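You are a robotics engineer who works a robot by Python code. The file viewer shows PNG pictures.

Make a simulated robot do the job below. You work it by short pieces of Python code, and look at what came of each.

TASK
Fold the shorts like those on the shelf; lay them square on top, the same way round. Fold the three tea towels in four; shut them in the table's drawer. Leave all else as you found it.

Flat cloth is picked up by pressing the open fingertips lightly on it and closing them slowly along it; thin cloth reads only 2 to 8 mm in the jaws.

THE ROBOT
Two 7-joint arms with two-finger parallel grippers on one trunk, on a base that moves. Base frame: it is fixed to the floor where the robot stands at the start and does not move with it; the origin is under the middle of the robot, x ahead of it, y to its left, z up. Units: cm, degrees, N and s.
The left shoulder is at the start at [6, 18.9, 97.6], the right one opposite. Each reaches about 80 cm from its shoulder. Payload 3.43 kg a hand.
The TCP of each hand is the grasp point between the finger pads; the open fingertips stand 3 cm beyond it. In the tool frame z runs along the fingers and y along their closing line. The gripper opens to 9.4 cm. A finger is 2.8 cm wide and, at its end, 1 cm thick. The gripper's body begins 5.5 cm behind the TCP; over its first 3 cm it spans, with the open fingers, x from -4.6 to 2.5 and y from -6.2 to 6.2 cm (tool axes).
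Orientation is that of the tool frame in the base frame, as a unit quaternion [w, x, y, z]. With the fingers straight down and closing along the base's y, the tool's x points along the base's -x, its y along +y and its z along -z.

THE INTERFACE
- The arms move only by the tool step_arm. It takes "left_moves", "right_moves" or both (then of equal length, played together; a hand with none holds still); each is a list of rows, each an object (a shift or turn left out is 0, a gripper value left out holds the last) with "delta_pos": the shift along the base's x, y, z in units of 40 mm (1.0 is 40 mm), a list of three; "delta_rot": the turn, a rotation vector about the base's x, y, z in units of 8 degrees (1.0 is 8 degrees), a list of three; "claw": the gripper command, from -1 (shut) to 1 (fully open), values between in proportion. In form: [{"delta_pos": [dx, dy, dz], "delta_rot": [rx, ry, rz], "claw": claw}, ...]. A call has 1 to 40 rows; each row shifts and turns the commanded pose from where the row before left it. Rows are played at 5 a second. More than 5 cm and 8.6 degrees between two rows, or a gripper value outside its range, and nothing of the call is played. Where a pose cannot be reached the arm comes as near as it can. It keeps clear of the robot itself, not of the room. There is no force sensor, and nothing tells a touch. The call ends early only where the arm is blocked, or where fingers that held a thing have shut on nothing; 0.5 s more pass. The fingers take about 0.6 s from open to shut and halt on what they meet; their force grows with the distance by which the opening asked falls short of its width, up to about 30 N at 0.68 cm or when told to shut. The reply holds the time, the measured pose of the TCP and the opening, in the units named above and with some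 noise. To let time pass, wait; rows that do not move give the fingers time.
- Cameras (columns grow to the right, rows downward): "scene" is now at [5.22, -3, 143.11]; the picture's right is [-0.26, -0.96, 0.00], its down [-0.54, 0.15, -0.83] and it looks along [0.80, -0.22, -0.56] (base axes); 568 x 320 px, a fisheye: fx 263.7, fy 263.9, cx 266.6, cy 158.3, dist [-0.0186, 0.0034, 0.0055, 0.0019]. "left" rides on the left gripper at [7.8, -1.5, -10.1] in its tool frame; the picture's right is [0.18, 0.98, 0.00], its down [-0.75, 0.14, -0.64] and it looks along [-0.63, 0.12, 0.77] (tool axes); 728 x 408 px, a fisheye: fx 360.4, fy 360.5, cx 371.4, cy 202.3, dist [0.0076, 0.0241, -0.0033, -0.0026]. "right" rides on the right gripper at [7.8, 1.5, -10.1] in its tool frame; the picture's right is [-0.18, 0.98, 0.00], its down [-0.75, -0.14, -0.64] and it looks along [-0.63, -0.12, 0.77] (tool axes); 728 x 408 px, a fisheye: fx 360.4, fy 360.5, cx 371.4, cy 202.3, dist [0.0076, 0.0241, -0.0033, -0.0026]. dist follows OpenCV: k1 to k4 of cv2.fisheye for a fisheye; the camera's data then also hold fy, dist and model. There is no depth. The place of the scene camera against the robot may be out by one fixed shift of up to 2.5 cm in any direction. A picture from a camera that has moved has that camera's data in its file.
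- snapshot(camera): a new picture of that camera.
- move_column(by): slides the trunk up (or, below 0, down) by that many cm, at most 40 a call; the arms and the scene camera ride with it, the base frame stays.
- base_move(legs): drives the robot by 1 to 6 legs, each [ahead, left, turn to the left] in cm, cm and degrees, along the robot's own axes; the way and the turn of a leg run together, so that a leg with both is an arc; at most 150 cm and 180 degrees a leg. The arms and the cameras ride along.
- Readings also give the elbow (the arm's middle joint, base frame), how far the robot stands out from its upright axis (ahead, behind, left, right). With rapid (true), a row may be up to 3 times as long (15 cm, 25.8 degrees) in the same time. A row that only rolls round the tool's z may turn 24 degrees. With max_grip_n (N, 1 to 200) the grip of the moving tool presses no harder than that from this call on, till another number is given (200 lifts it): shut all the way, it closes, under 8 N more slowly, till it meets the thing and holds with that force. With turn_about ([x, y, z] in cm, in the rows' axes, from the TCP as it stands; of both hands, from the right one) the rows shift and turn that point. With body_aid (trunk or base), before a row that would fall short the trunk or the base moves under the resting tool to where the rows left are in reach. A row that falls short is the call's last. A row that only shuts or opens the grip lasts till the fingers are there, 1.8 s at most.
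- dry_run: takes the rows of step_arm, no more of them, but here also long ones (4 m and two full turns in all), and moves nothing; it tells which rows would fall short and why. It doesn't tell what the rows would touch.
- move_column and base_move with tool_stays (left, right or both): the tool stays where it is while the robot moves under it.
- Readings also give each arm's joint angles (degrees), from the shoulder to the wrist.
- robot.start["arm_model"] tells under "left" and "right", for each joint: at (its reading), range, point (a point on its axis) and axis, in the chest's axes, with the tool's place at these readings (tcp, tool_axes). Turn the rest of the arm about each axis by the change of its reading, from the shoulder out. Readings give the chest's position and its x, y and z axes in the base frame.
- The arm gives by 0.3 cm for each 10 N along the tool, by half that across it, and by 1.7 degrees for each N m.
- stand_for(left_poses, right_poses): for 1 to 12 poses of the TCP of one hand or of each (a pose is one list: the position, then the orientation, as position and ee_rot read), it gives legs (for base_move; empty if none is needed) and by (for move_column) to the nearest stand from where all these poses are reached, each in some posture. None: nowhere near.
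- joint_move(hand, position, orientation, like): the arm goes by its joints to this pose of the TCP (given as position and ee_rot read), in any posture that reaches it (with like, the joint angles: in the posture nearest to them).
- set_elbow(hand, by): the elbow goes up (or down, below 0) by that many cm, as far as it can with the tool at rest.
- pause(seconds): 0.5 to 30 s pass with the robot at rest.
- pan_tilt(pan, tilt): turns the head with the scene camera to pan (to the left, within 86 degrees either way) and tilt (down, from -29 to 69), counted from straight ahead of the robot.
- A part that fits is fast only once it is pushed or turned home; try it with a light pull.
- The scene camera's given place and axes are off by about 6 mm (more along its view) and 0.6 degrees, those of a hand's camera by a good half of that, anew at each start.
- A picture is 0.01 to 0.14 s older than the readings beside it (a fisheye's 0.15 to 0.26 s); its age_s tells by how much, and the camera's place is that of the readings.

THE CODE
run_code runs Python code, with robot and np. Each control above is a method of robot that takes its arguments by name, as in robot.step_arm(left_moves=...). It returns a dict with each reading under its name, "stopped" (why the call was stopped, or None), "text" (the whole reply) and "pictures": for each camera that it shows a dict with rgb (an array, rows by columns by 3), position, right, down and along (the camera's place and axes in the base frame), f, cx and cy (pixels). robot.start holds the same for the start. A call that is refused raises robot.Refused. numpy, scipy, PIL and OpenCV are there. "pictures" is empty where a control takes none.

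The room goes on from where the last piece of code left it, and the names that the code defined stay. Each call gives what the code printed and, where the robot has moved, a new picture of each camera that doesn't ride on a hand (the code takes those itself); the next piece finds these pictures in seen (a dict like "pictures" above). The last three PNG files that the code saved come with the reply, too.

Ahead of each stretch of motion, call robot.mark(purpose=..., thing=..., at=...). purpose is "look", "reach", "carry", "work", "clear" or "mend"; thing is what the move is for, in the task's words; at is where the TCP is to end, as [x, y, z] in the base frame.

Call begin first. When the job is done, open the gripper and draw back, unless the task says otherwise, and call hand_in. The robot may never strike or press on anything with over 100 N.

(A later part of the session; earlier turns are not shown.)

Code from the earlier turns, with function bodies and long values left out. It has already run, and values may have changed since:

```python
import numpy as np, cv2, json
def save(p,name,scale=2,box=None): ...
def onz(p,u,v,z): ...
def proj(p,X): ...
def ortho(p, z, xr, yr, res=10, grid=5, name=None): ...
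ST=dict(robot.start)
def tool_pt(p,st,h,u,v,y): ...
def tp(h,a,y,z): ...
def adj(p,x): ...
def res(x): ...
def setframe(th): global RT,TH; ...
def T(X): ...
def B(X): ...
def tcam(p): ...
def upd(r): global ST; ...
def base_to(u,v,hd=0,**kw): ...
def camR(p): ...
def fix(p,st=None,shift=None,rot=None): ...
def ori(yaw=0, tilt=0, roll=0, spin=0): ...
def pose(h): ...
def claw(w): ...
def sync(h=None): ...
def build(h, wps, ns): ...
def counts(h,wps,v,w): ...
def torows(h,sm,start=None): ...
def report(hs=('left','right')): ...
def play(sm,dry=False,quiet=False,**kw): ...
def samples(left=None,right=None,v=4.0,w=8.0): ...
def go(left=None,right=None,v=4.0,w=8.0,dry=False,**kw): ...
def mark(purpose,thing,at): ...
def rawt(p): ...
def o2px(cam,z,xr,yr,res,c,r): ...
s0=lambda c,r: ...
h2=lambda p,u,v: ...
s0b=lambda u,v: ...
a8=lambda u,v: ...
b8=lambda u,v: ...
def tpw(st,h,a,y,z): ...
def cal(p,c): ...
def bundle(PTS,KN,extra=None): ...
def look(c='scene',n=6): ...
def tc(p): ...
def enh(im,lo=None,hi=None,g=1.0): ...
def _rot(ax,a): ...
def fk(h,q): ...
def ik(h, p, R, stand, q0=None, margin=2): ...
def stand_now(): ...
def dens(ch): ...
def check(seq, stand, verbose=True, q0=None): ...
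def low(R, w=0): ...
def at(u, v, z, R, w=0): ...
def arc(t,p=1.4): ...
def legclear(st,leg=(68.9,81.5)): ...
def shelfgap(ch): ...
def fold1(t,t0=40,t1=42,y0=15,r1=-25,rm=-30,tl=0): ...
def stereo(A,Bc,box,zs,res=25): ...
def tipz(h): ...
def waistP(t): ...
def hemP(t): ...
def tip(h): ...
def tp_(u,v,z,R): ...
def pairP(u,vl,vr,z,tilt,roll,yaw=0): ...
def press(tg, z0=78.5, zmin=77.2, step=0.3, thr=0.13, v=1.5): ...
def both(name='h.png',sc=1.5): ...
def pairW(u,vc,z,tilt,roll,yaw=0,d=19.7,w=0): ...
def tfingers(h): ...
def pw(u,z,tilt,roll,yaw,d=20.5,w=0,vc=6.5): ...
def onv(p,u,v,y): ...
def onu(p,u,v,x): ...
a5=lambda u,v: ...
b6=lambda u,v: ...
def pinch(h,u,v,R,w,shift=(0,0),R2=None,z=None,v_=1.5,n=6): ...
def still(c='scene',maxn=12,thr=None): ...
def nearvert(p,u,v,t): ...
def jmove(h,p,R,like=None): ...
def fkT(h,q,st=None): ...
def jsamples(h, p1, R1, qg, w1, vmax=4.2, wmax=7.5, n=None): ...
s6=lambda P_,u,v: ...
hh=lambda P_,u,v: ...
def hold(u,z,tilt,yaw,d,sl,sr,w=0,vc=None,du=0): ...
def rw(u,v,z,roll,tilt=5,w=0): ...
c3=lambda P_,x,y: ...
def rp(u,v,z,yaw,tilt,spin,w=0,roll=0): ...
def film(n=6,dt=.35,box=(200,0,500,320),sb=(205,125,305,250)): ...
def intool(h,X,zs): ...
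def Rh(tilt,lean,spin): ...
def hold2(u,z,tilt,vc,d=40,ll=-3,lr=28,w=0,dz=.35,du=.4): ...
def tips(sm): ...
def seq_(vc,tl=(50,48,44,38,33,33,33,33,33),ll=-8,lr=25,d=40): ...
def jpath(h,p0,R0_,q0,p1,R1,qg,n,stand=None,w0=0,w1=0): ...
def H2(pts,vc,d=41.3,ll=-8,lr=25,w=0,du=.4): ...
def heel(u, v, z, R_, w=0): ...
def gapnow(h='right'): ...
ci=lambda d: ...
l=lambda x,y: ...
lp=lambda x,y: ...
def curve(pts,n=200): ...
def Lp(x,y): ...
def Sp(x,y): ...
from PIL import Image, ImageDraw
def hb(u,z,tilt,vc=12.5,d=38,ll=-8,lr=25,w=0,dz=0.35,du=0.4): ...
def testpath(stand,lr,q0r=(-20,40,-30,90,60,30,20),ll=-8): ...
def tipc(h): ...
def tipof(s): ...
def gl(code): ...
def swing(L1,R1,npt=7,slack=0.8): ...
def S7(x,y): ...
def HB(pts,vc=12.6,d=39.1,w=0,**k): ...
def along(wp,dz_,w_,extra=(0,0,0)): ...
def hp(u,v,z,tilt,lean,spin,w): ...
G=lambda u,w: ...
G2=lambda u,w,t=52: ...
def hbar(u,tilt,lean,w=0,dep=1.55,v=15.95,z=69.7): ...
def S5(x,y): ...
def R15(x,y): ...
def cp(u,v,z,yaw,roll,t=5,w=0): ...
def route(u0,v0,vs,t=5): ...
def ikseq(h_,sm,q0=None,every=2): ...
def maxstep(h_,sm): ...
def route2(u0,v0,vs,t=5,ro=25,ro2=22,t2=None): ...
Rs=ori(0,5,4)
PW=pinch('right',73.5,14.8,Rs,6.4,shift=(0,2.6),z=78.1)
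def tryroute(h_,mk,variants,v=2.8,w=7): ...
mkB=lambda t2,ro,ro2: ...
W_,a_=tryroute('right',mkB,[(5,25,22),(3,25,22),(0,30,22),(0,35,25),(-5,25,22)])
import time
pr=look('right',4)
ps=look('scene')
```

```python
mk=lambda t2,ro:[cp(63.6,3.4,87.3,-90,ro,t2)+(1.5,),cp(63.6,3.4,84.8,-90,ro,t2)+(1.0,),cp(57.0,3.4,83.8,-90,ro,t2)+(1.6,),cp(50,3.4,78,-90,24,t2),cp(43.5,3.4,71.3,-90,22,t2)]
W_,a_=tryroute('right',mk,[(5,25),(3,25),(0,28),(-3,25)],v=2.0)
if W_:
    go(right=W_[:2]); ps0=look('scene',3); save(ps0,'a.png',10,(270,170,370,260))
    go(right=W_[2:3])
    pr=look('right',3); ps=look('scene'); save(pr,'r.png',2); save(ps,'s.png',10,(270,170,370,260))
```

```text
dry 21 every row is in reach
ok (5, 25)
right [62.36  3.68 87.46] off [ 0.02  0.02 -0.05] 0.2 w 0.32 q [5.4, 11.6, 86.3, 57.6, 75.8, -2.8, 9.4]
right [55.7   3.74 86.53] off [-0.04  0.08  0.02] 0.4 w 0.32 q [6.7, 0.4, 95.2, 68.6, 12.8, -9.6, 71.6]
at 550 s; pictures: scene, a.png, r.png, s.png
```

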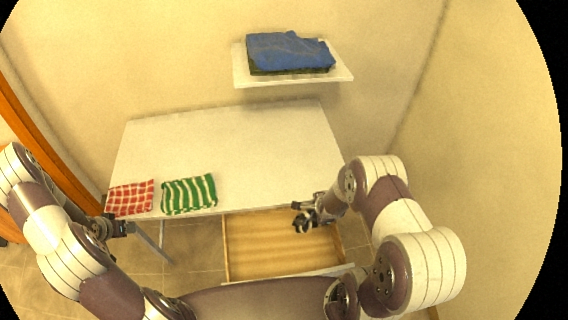

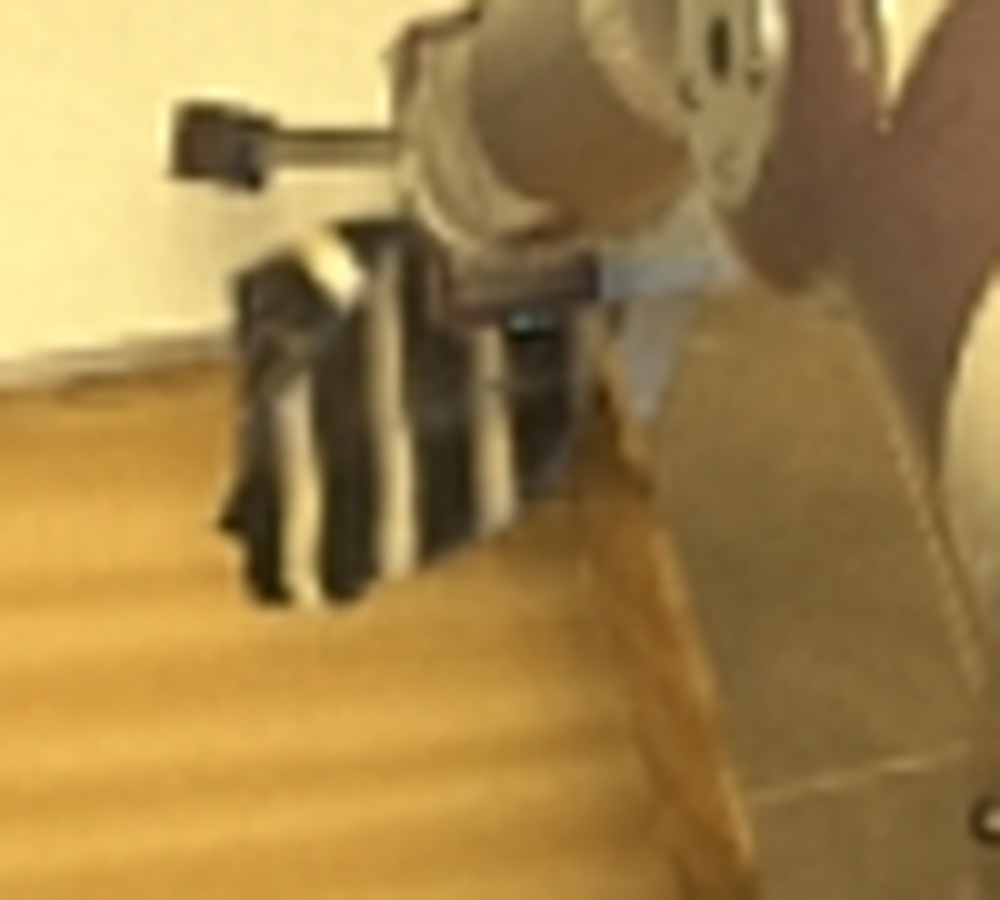

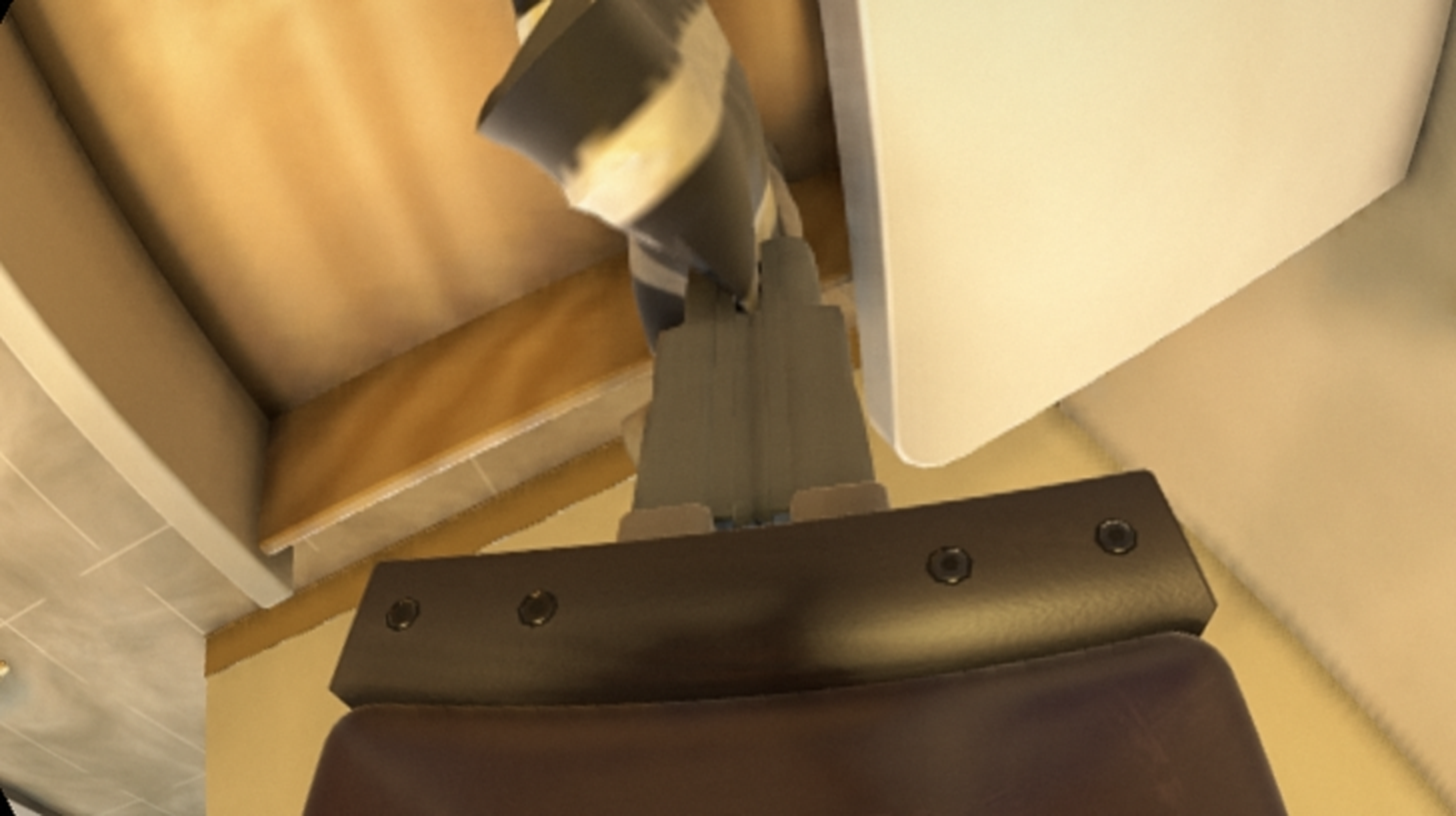

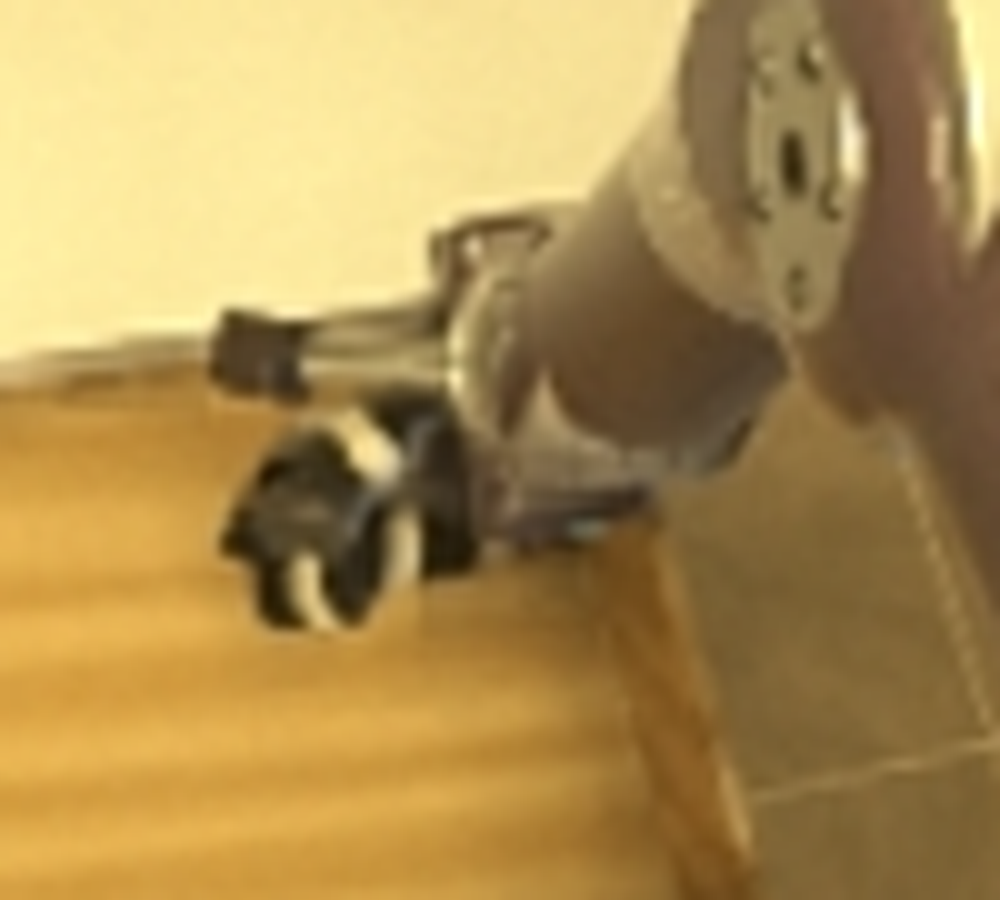

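```python
mark('look','black tea towel in the drawer',(59,33,84))
WL=[rp(59,33,84,-90,18,0,6.4)]
r=go(left=WL,dry=True)
if 'every row is in reach' in r['text']:
    go(left=WL)
    pl=look('left'); save(pl,'l.png',2)
```

```text
dry 12 every row is in reach
left [58.93 33.75 86.87] off [-0.07 -0.18  0.02] 0.3 w 6.51 q [-9.4, 63.6, -7.1, 111.9, -115.1, -19.5, 36.6]
at 553 s; pictures: scene, l.png
```

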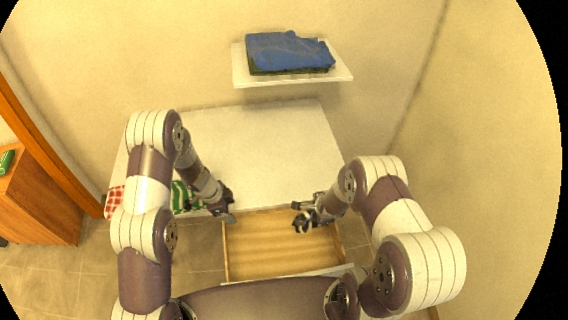

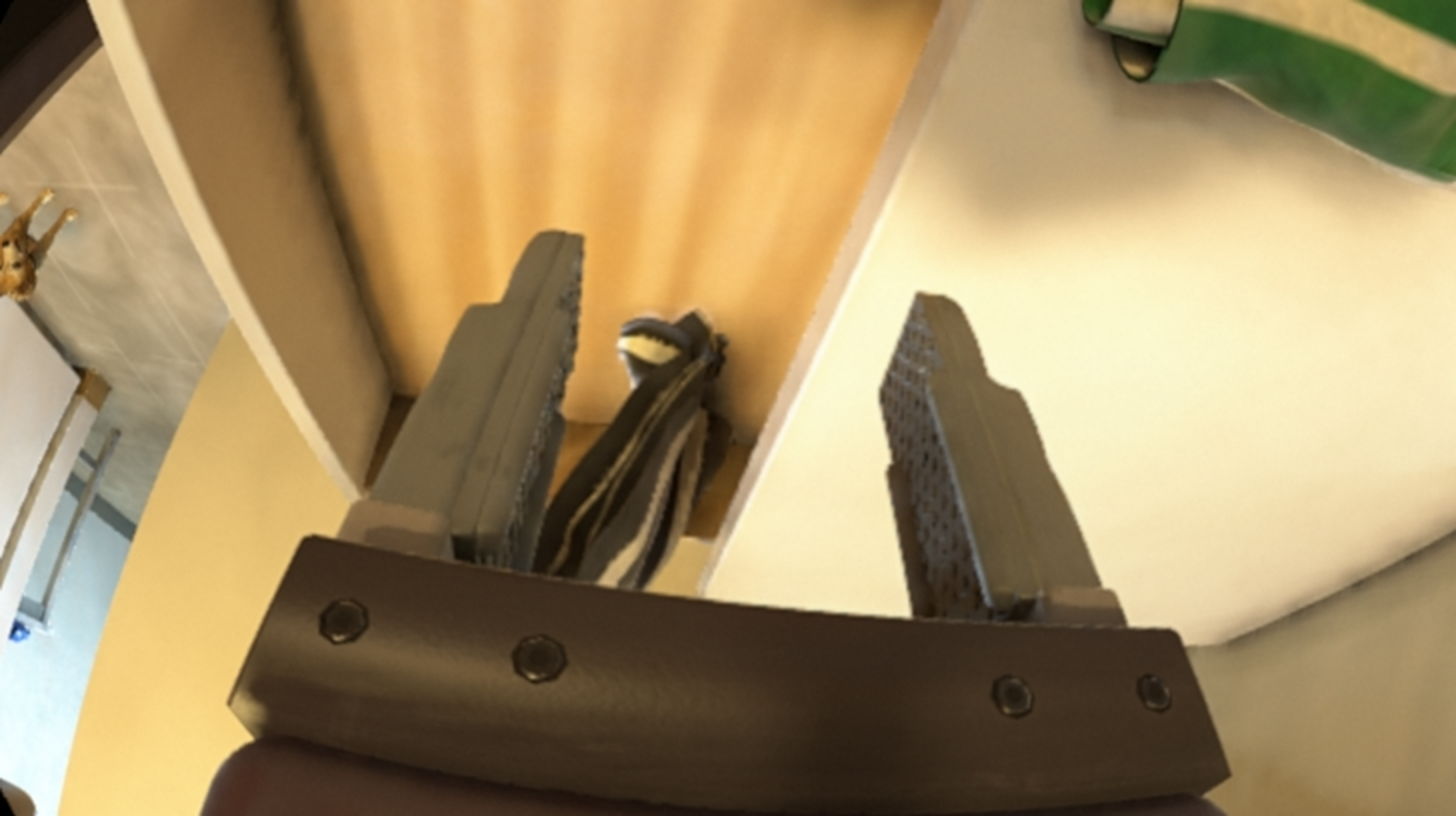

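```python
def upr(p,box,name,sc=7,rot=180):
    im=Image.fromarray(p['rgb'][box[1]:box[3],box[0]:box[2]].astype(np.uint8)).resize(((box[2]-box[0])*sc,(box[3]-box[1])*sc),Image.LANCZOS)
    a_=np.array(im).astype(float); a_=(a_/255)**0.7*255
    Image.fromarray(a_.astype(np.uint8)).rotate(rot,expand=True).save(name)
upr(pl,(250,135,410,300),'l.png')
for px in [(622,325),(697,311),(726,340)]: print(px,np.round(onz(*hh(pl,*px),66),1))
print(np.round(onz(*hh(pl,393,398),65.7),1),np.round(onz(*hh(pl,600,423),65.7),1))
```

```text
(622, 325) [54.6  8.4 66. ]
(697, 311) [59.  10.9 66. ]
(726, 340) [61.1  8.5 66. ]
[35.9 -5.9 65.7] [53.3 -4.7 65.7]
at 553 s; pictures: l.png
```

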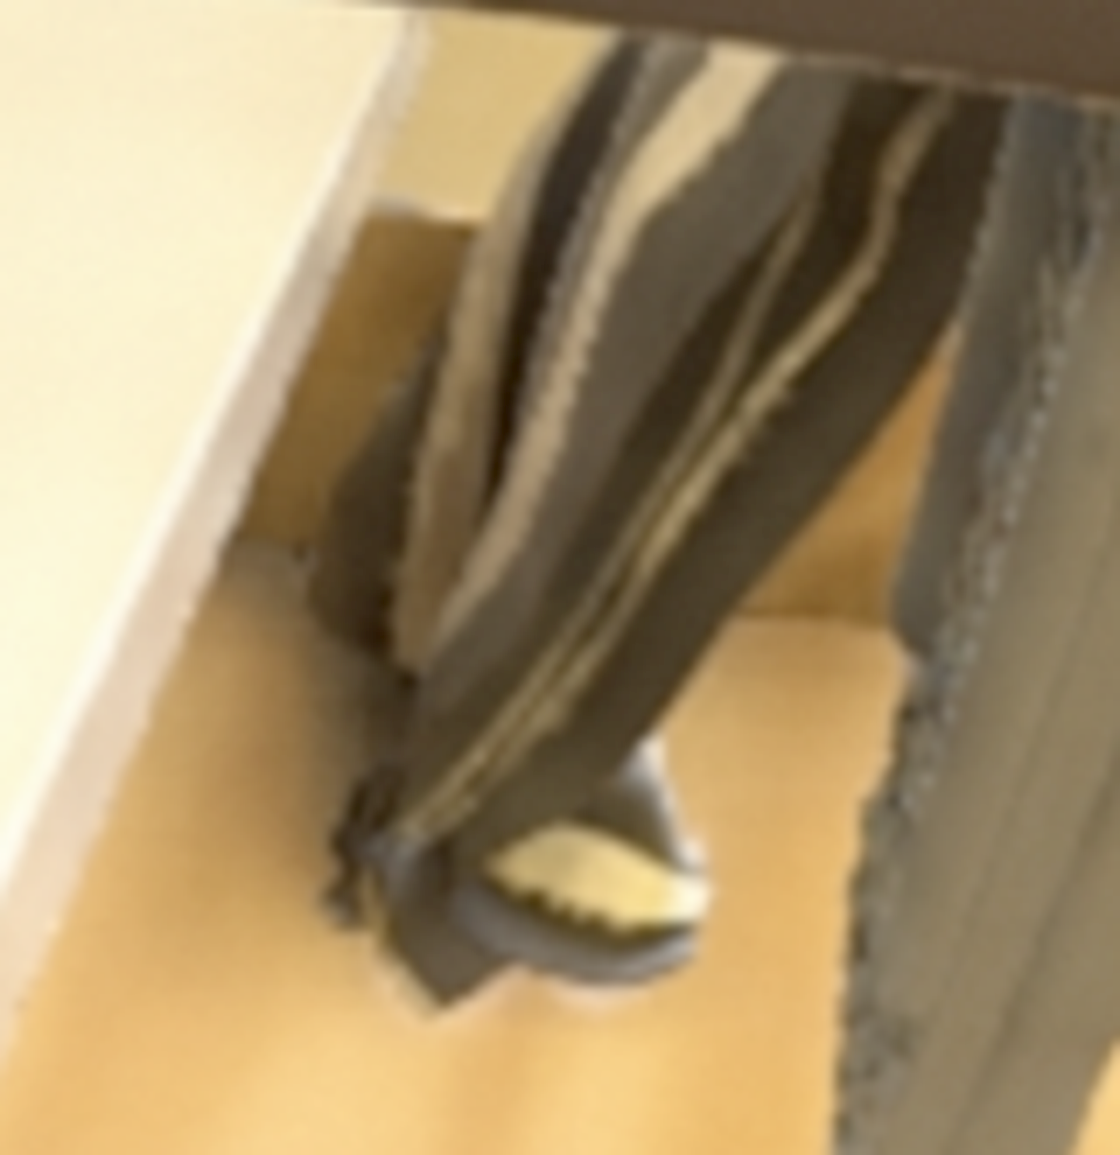

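```python
mark('mend','folded black tea towel',(43,3.4,70.5))
def mk(t2,ro):
    return [cp(56.5,3.4,92,-90,ro,t2),cp(60,3.4,101,-90,ro,t2),cp(70,3.4,102,-90,ro,t2),cp(77,3.4,100.5,-90,ro,t2),cp(71.5,3.4,95.5,-90,ro,t2),cp(65,3.4,89.5,-90,ro,t2),cp(58,3.4,83,-90,ro,t2),cp(50,3.4,76.5,-90,24,t2),cp(43.3,3.4,71,-90,19,t2)]
W_,a_=tryroute('right',mk,[(5,25),(3,25),(0,28),(-3,25),(0,33),(-5,25)],v=3.0)
if W_:
    go(right=W_[:4],v=3.0); go(right=W_[4:7],v=2.2)
    pl=look('left',3); ps=look('scene',3); pr=look('right',2); save(pr,'r.png',1.5); save(pl,'l.png',1.5); save(ps,'s.png',8,(250,150,370,260))
```

```text
dry 31 right hand would fall short: row 13, 14 (row 13: joint 5 at its end (1 is at the shoulder); short by 1.7 cm and 0.0 degrees; another posture of the arm reaches the last pose; with body_aid the robot looks for a place from which the rows are in reach)
dry 31 every row is in reach
ok (3, 25)
right [ 75.82   3.6  103.22] off [0.08 0.05 0.  ] 0.2 w 0.32 q [4.7, 33.1, 26.2, 74.0, -2.5, 21.6, 88.2]
right [56.73  3.63 85.75] off [0.   0.08 0.03] 0.2 w 0.32 q [8.1, 4.2, 95.3, 63.9, -3.5, -8.6, 86.1]
at 560 s; pictures: scene, r.png, l.png, s.png
```

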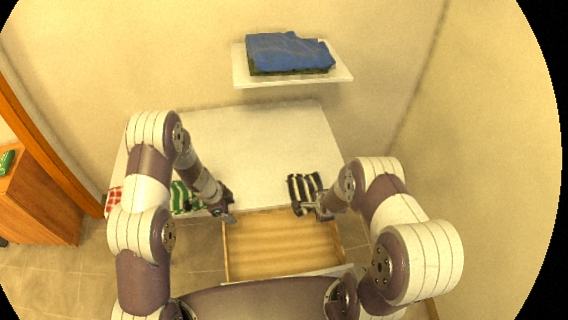

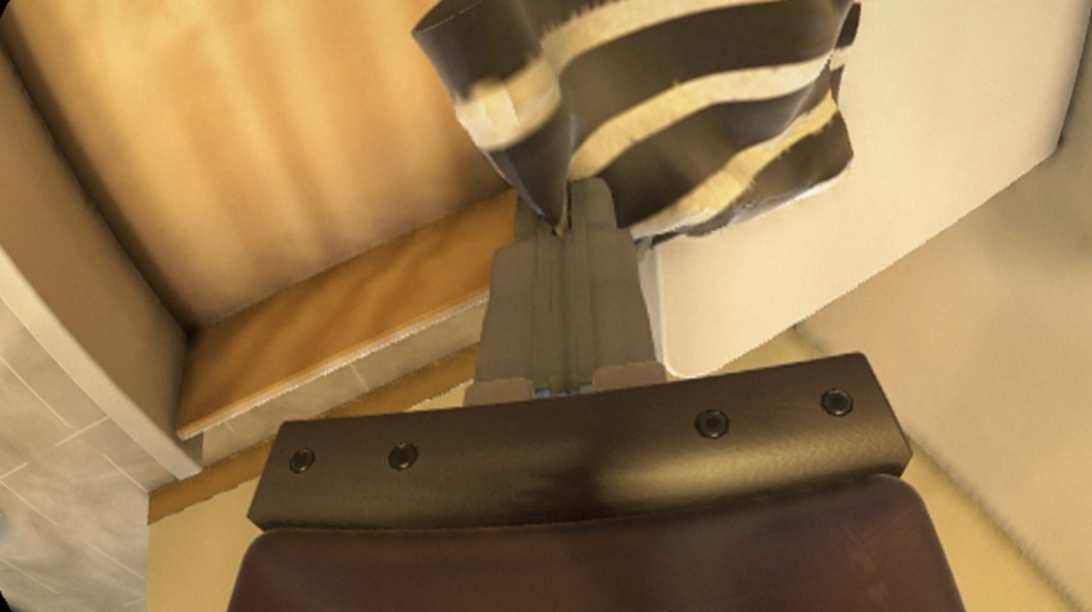

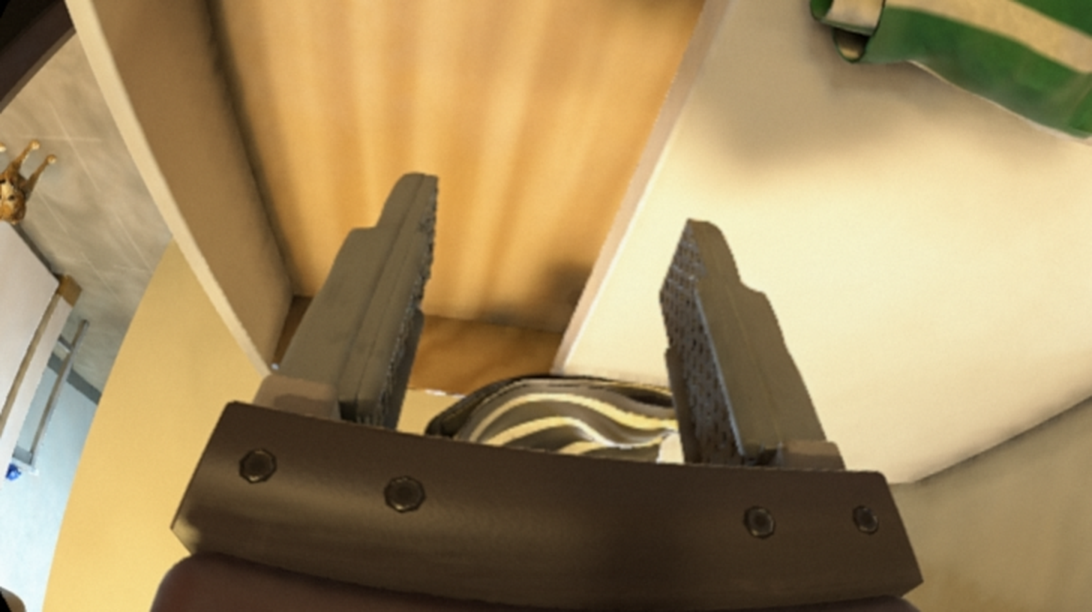

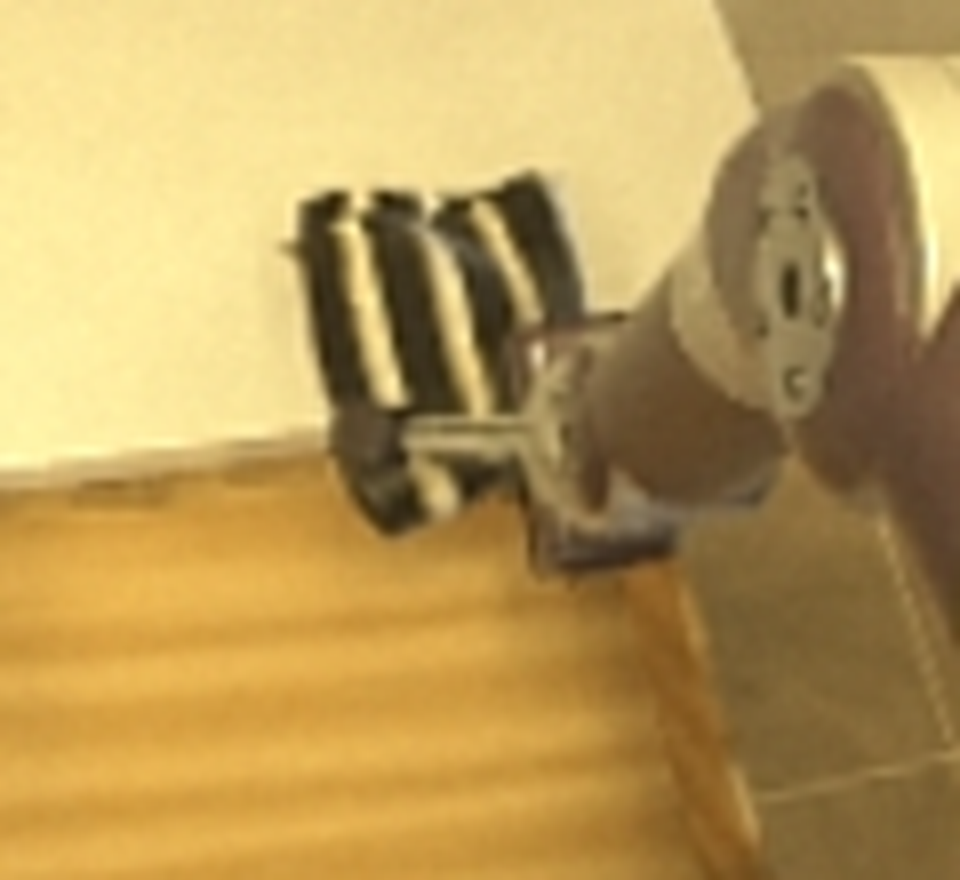

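```python
def S8(x,y): return (ps,250+x/8-0.44,150+y/8-0.44)
for q_ in [(300,205),(310,330),(545,175),(583,300)]: print(q_,np.round(onz(*S8(*q_),78.8),1))
print([np.round(onz(*hh(pr,x/1.5*2,y/1.5*2),79),1).tolist() for x,y in [(850,170),(720,233)]])
mk=lambda t2,ro:[cp(50,3.6,76.8,-90,24,t2),cp(45.5,3.6,72.8,-90,21,t2),cp(43.3,3.6,71,-90,ro,t2)]
W_,a_=tryroute('right',mk,[(3,19),(5,19),(0,19),(-3,19)],v=1.8)
if W_:
    go(right=W_,v=1.8)
    pl=look('left',3); ps=look('scene'); pr=look('right',3); save(pr,'r.png',1.5); save(pl,'l.png',2); save(ps,'s.png',8,(250,170,370,290))
```

```text
(300, 205) [75.1 10.1 78.8]
(310, 330) [68.  11.  78.8]
(545, 175) [74.9 -2.4 78.8]
(583, 300) [67.5 -2.3 78.8]
[[76.3, -2.9, 79.0], [66.8, -3.1, 79.0]]
dry 12 every row is in reach
ok (3, 19)
right [42.42  3.81 73.98] off [0.1  0.05 0.15] 0.3 w 0.32 q [14.2, 41.0, 82.5, 78.0, -2.9, -40.9, 78.9]
at 563 s; pictures: scene, r.png, l.png, s.png
```

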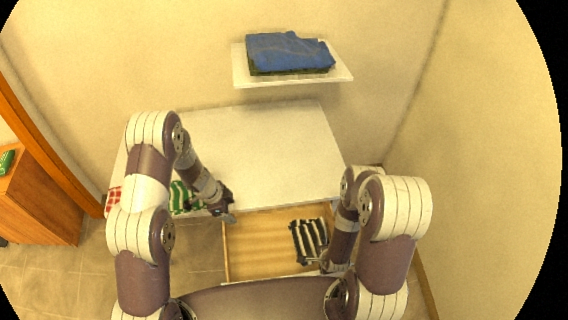

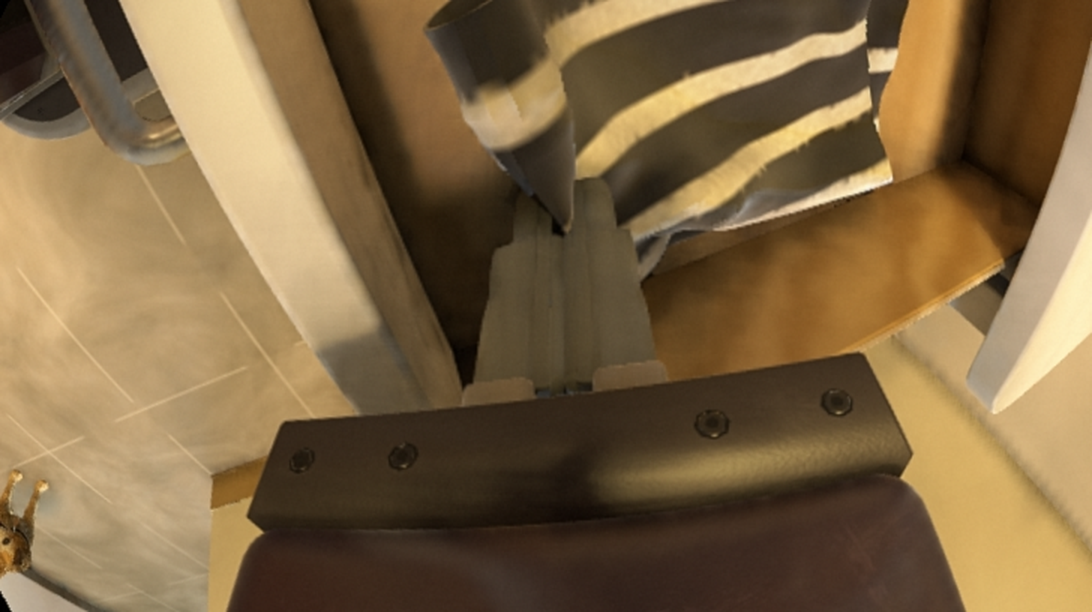

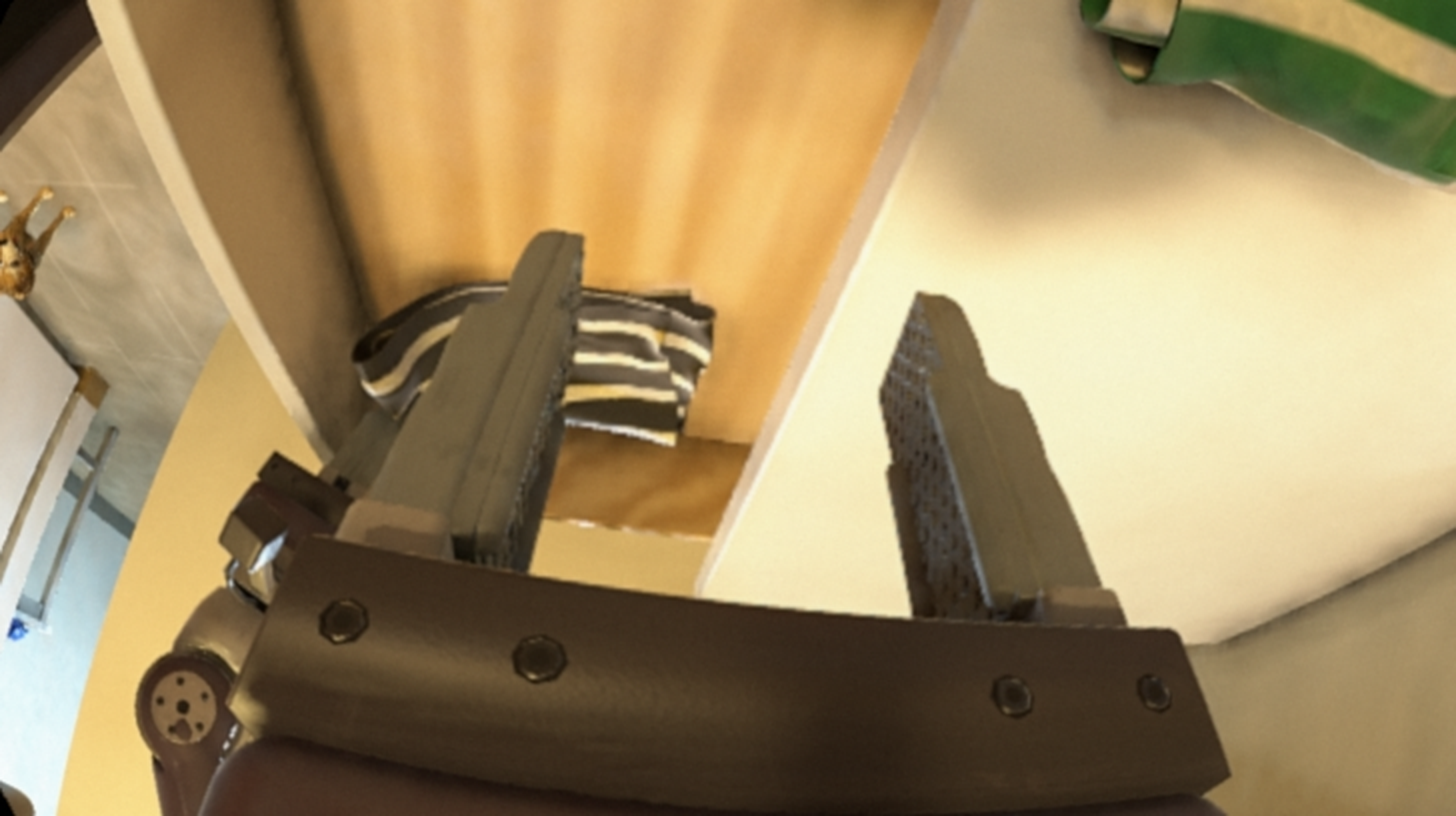

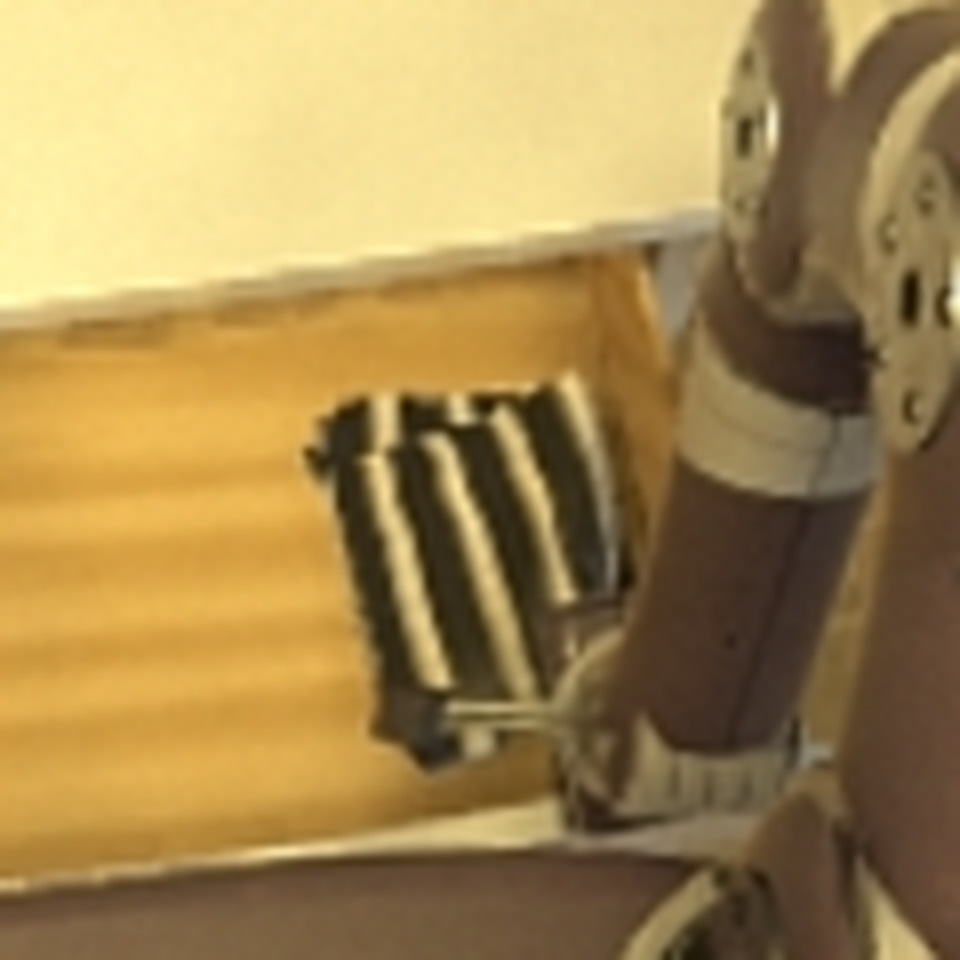

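```python
pl=look('left',8); upr(pl,(280,130,375,230),'l.png',11)
ortho(ps,66.5,(35,70),(-10,25),30,5,'o.png')
ortho(pl,66.5,(35,70),(-10,25),30,5,'o2.png')
```

```text
at 563 s; pictures: l.png, o.png, o2.png
```

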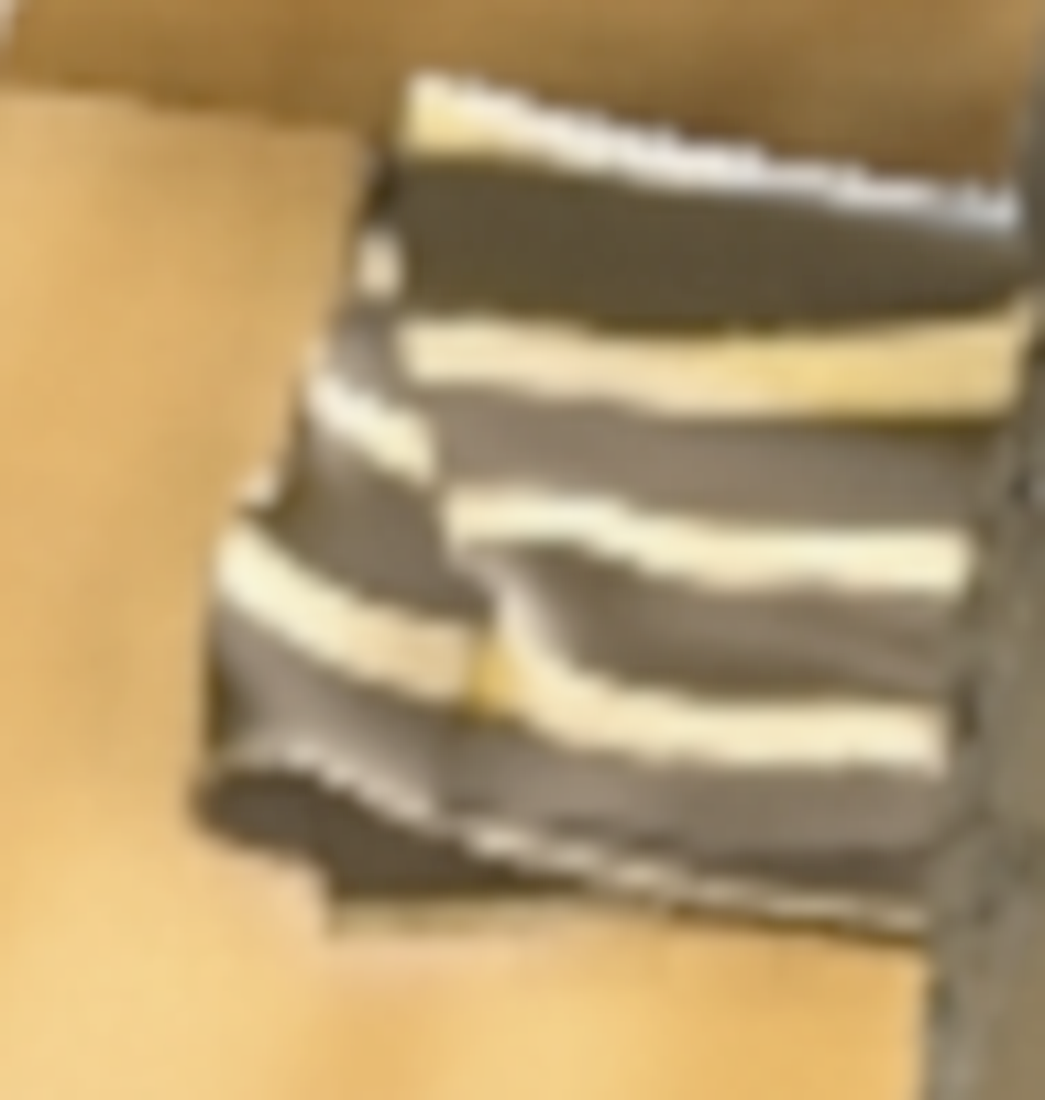

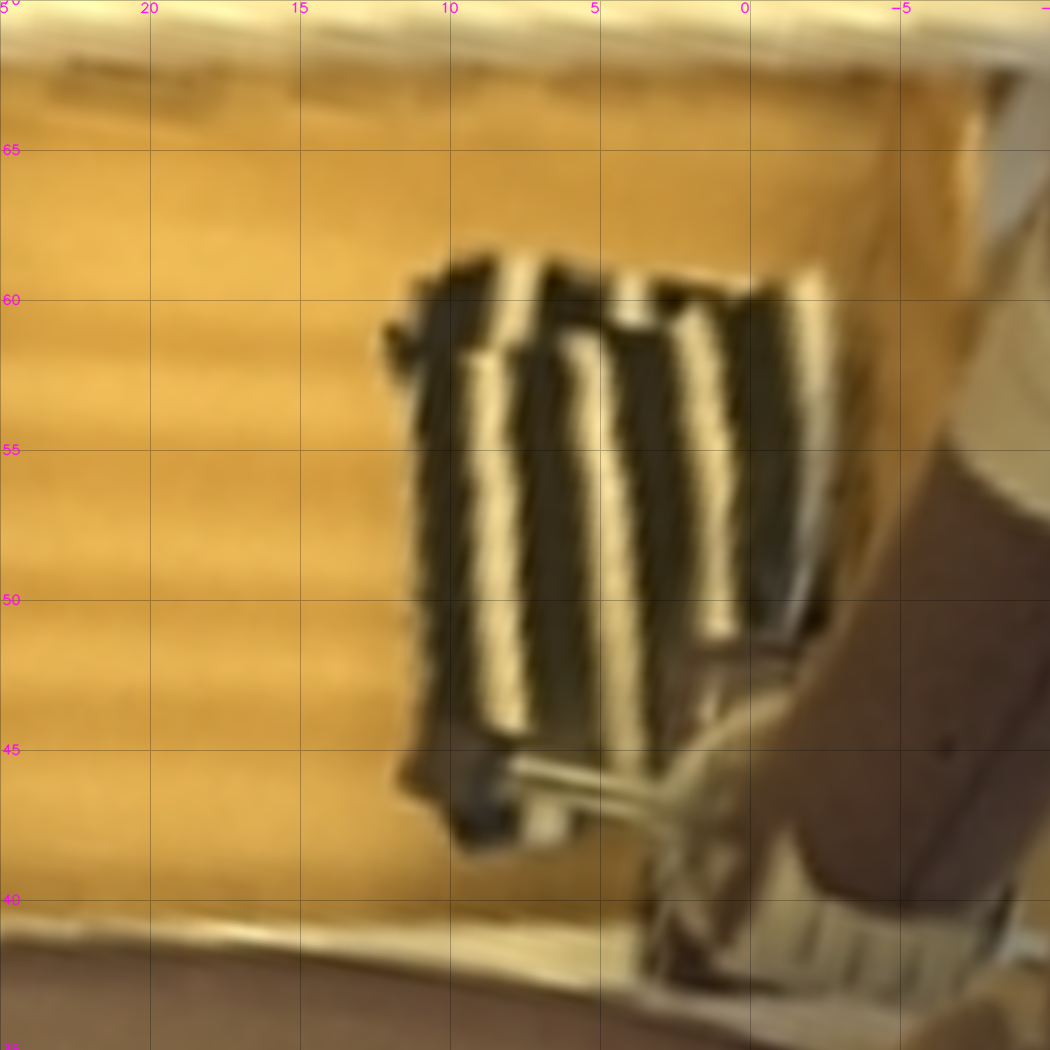

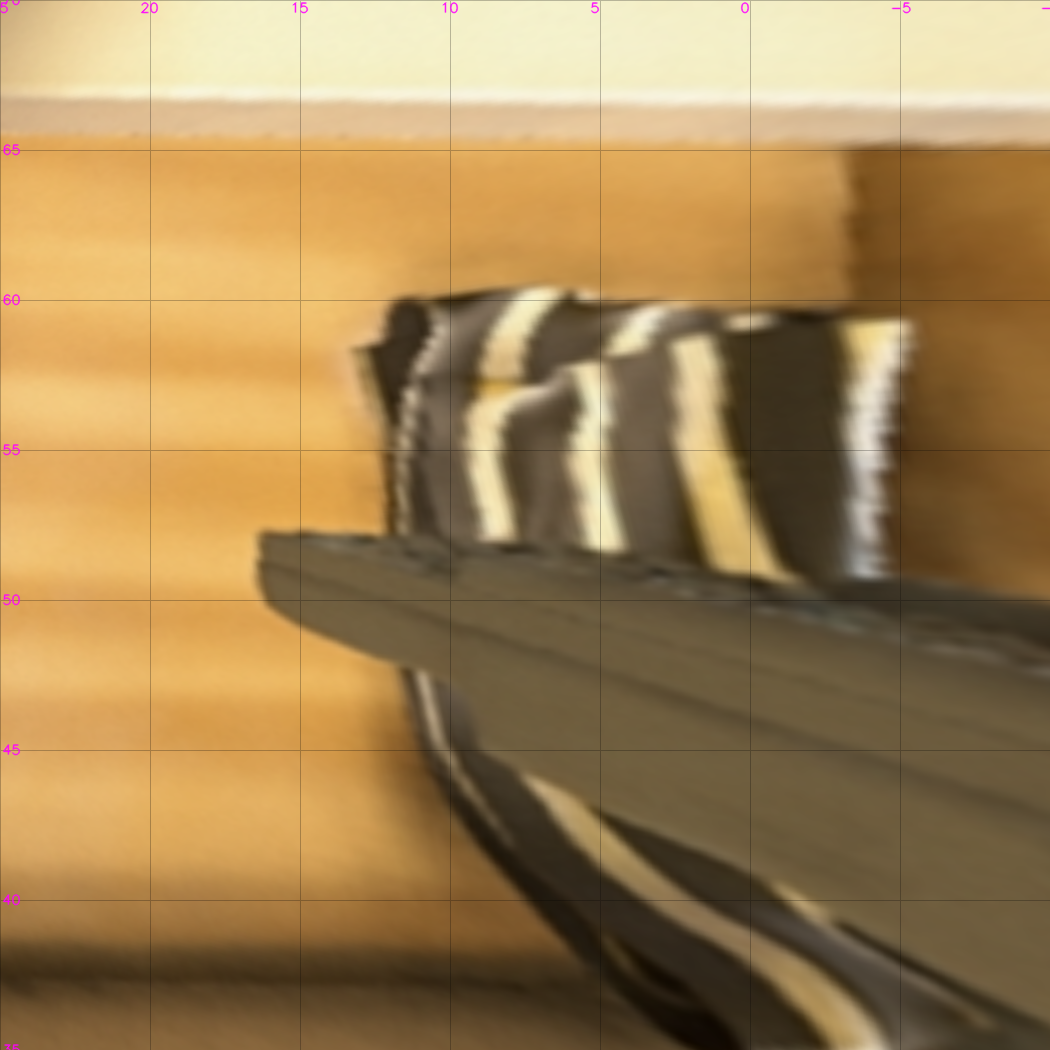

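```python
mark('look','black tea towel in the drawer',(56,21,73.5))
WL=[rp(55.8,21,73.5,-85,27,0,7.0)]
r=go(left=WL,dry=True)
if 'every row is in reach' in r['text']:
    go(left=WL,v=3)
    pl=look('left',8); save(pl,'l.png',2)
    c_=np.array(proj(pl,np.array([57,8,66.5]))).astype(int); print(c_)
    upr(pl,(c_[0]-90,c_[1]-60,c_[0]+90,c_[1]+70),'l2.png',8)
```

```text
dry 5 every row is in reach
left [55.59 22.15 76.15] off [-0.1  -0.21 -0.02] 0.2 w 7.1 q [-23.7, 72.8, 15.6, 87.0, -69.7, -25.3, 9.6]
[354 161]
at 565 s; pictures: scene, l.png, l2.png
```

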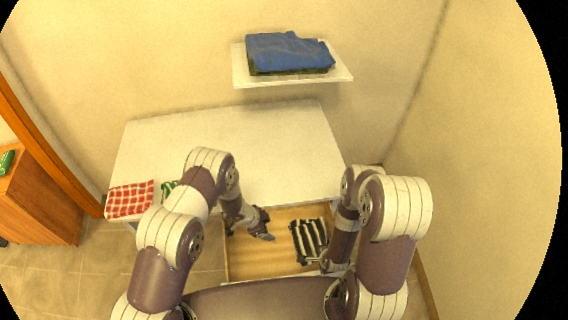

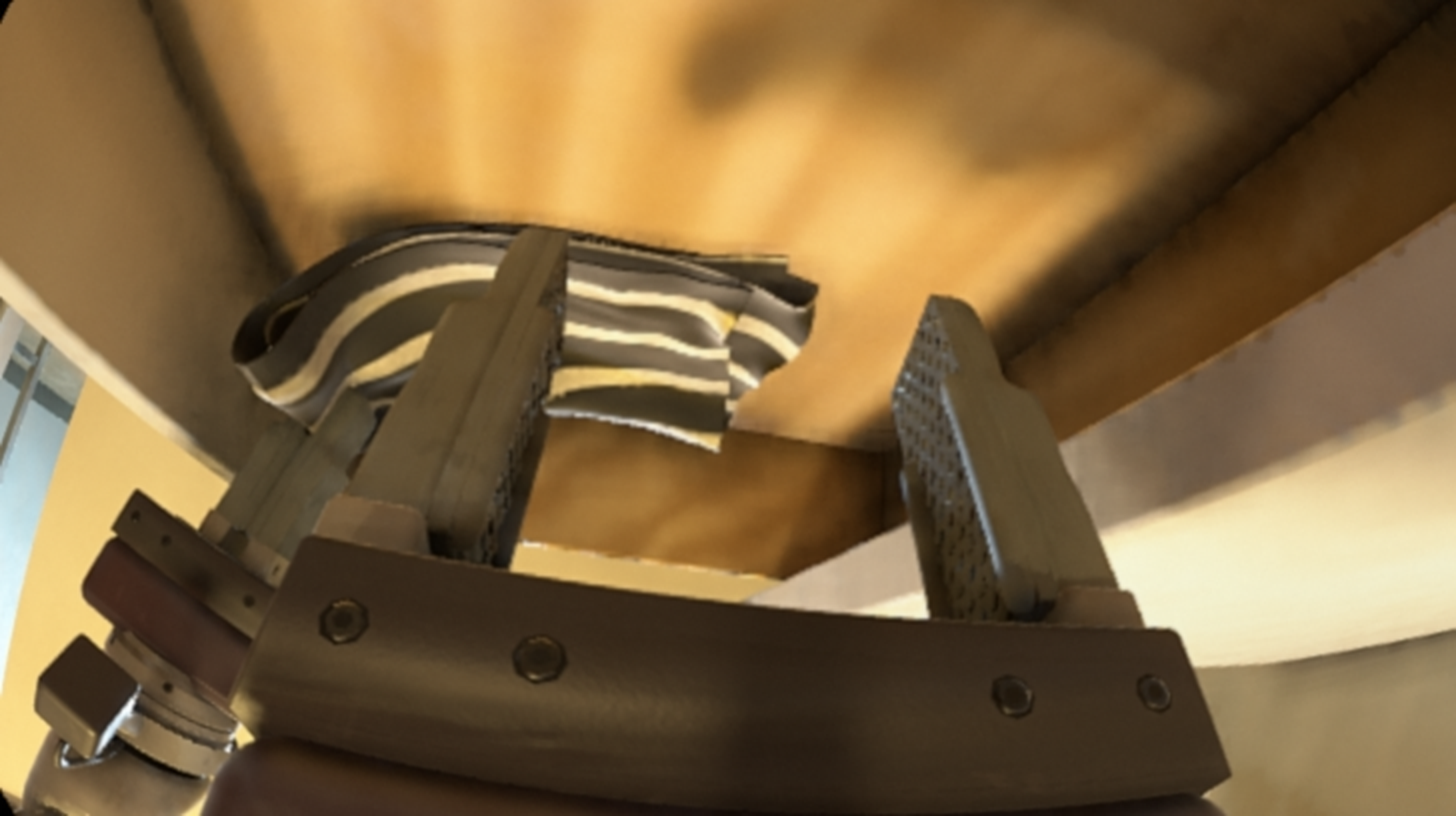

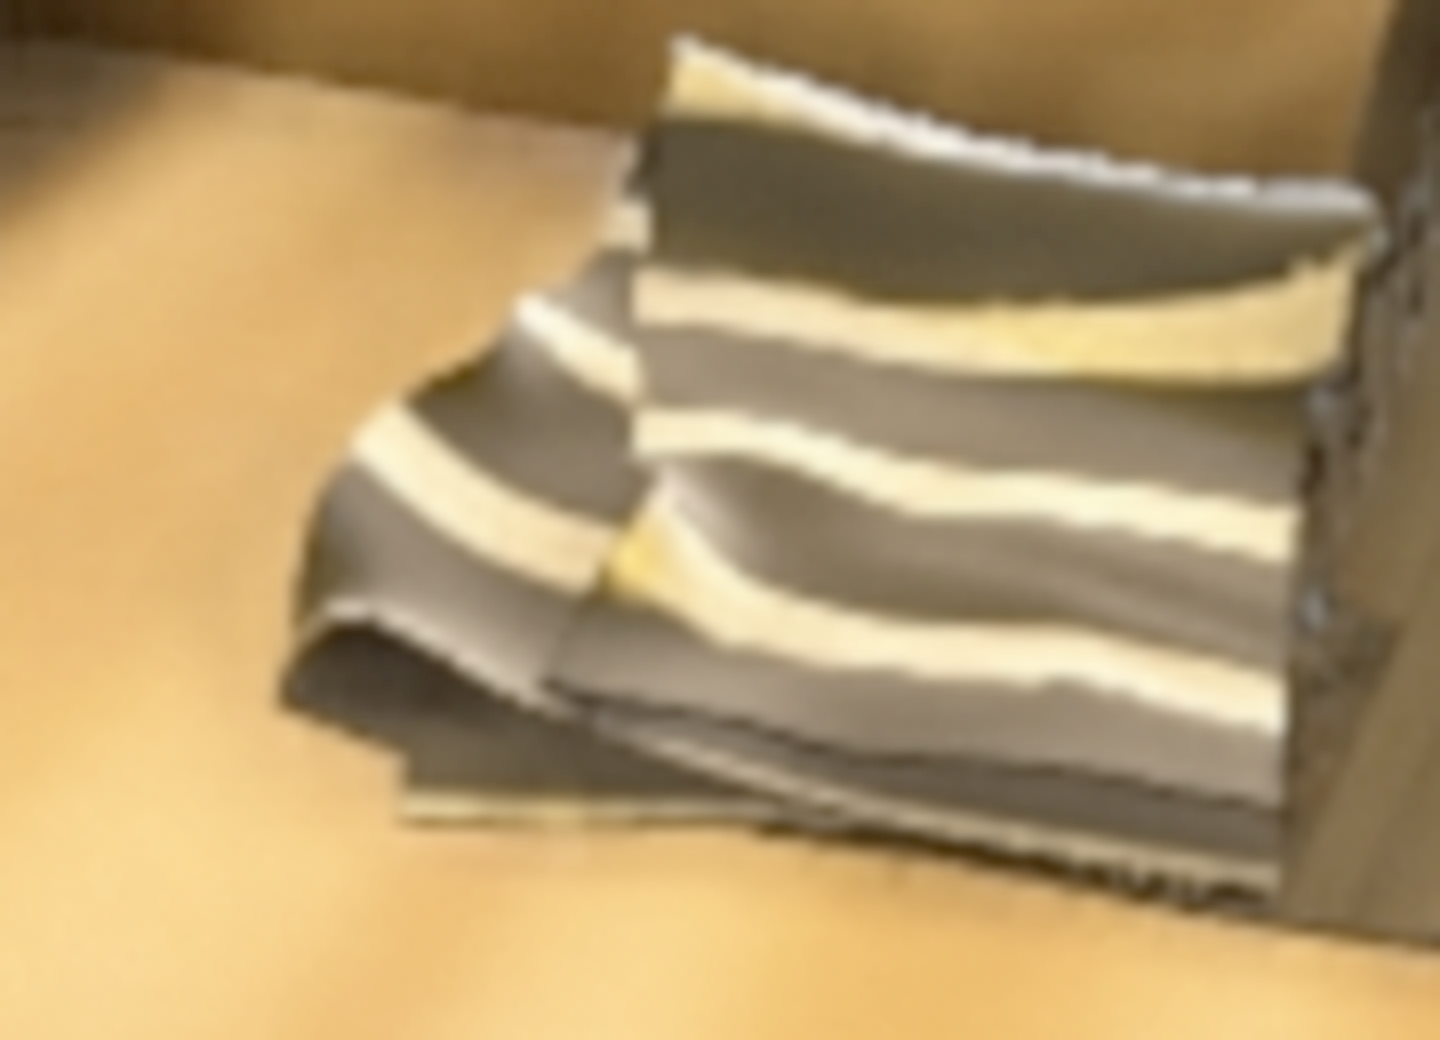

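```python
mark('clear','folded black tea towel',(45,3.6,80))
mk=lambda t2,ro:[cp(43.2,3.6,70.6,-90,14,t2,1.5)+(1.0,2),cp(43.4,3.6,70.8,-90,13,t2,3.6)+(1.0,2),cp(43.0,3.6,74.5,-90,13,t2,3.8)+(1.6,),cp(46,4,79.5,-90,ro,t2,4.5)+(2.5,)]
W_,a_=tryroute('right',mk,[(3,16),(5,16),(0,16),(-3,16)],v=2)
if W_:
    go(right=W_,v=2)
    pl=look('left',4); ps=look('scene'); pr=look('right',3); save(pr,'r.png',1.5); save(pl,'l.png',2); ortho(ps,66.5,(35,70),(-10,40),24,5,'o.png')
```

```text
dry 10 every row is in reach
ok (3, 16)
right [45.2   4.2  82.49] off [0.02 0.04 0.11] 0.2 w 4.51 q [9.8, 20.4, 75.0, 96.7, 0.9, -28.5, 79.8]
at 568 s; pictures: scene, r.png, l.png, o.png
```

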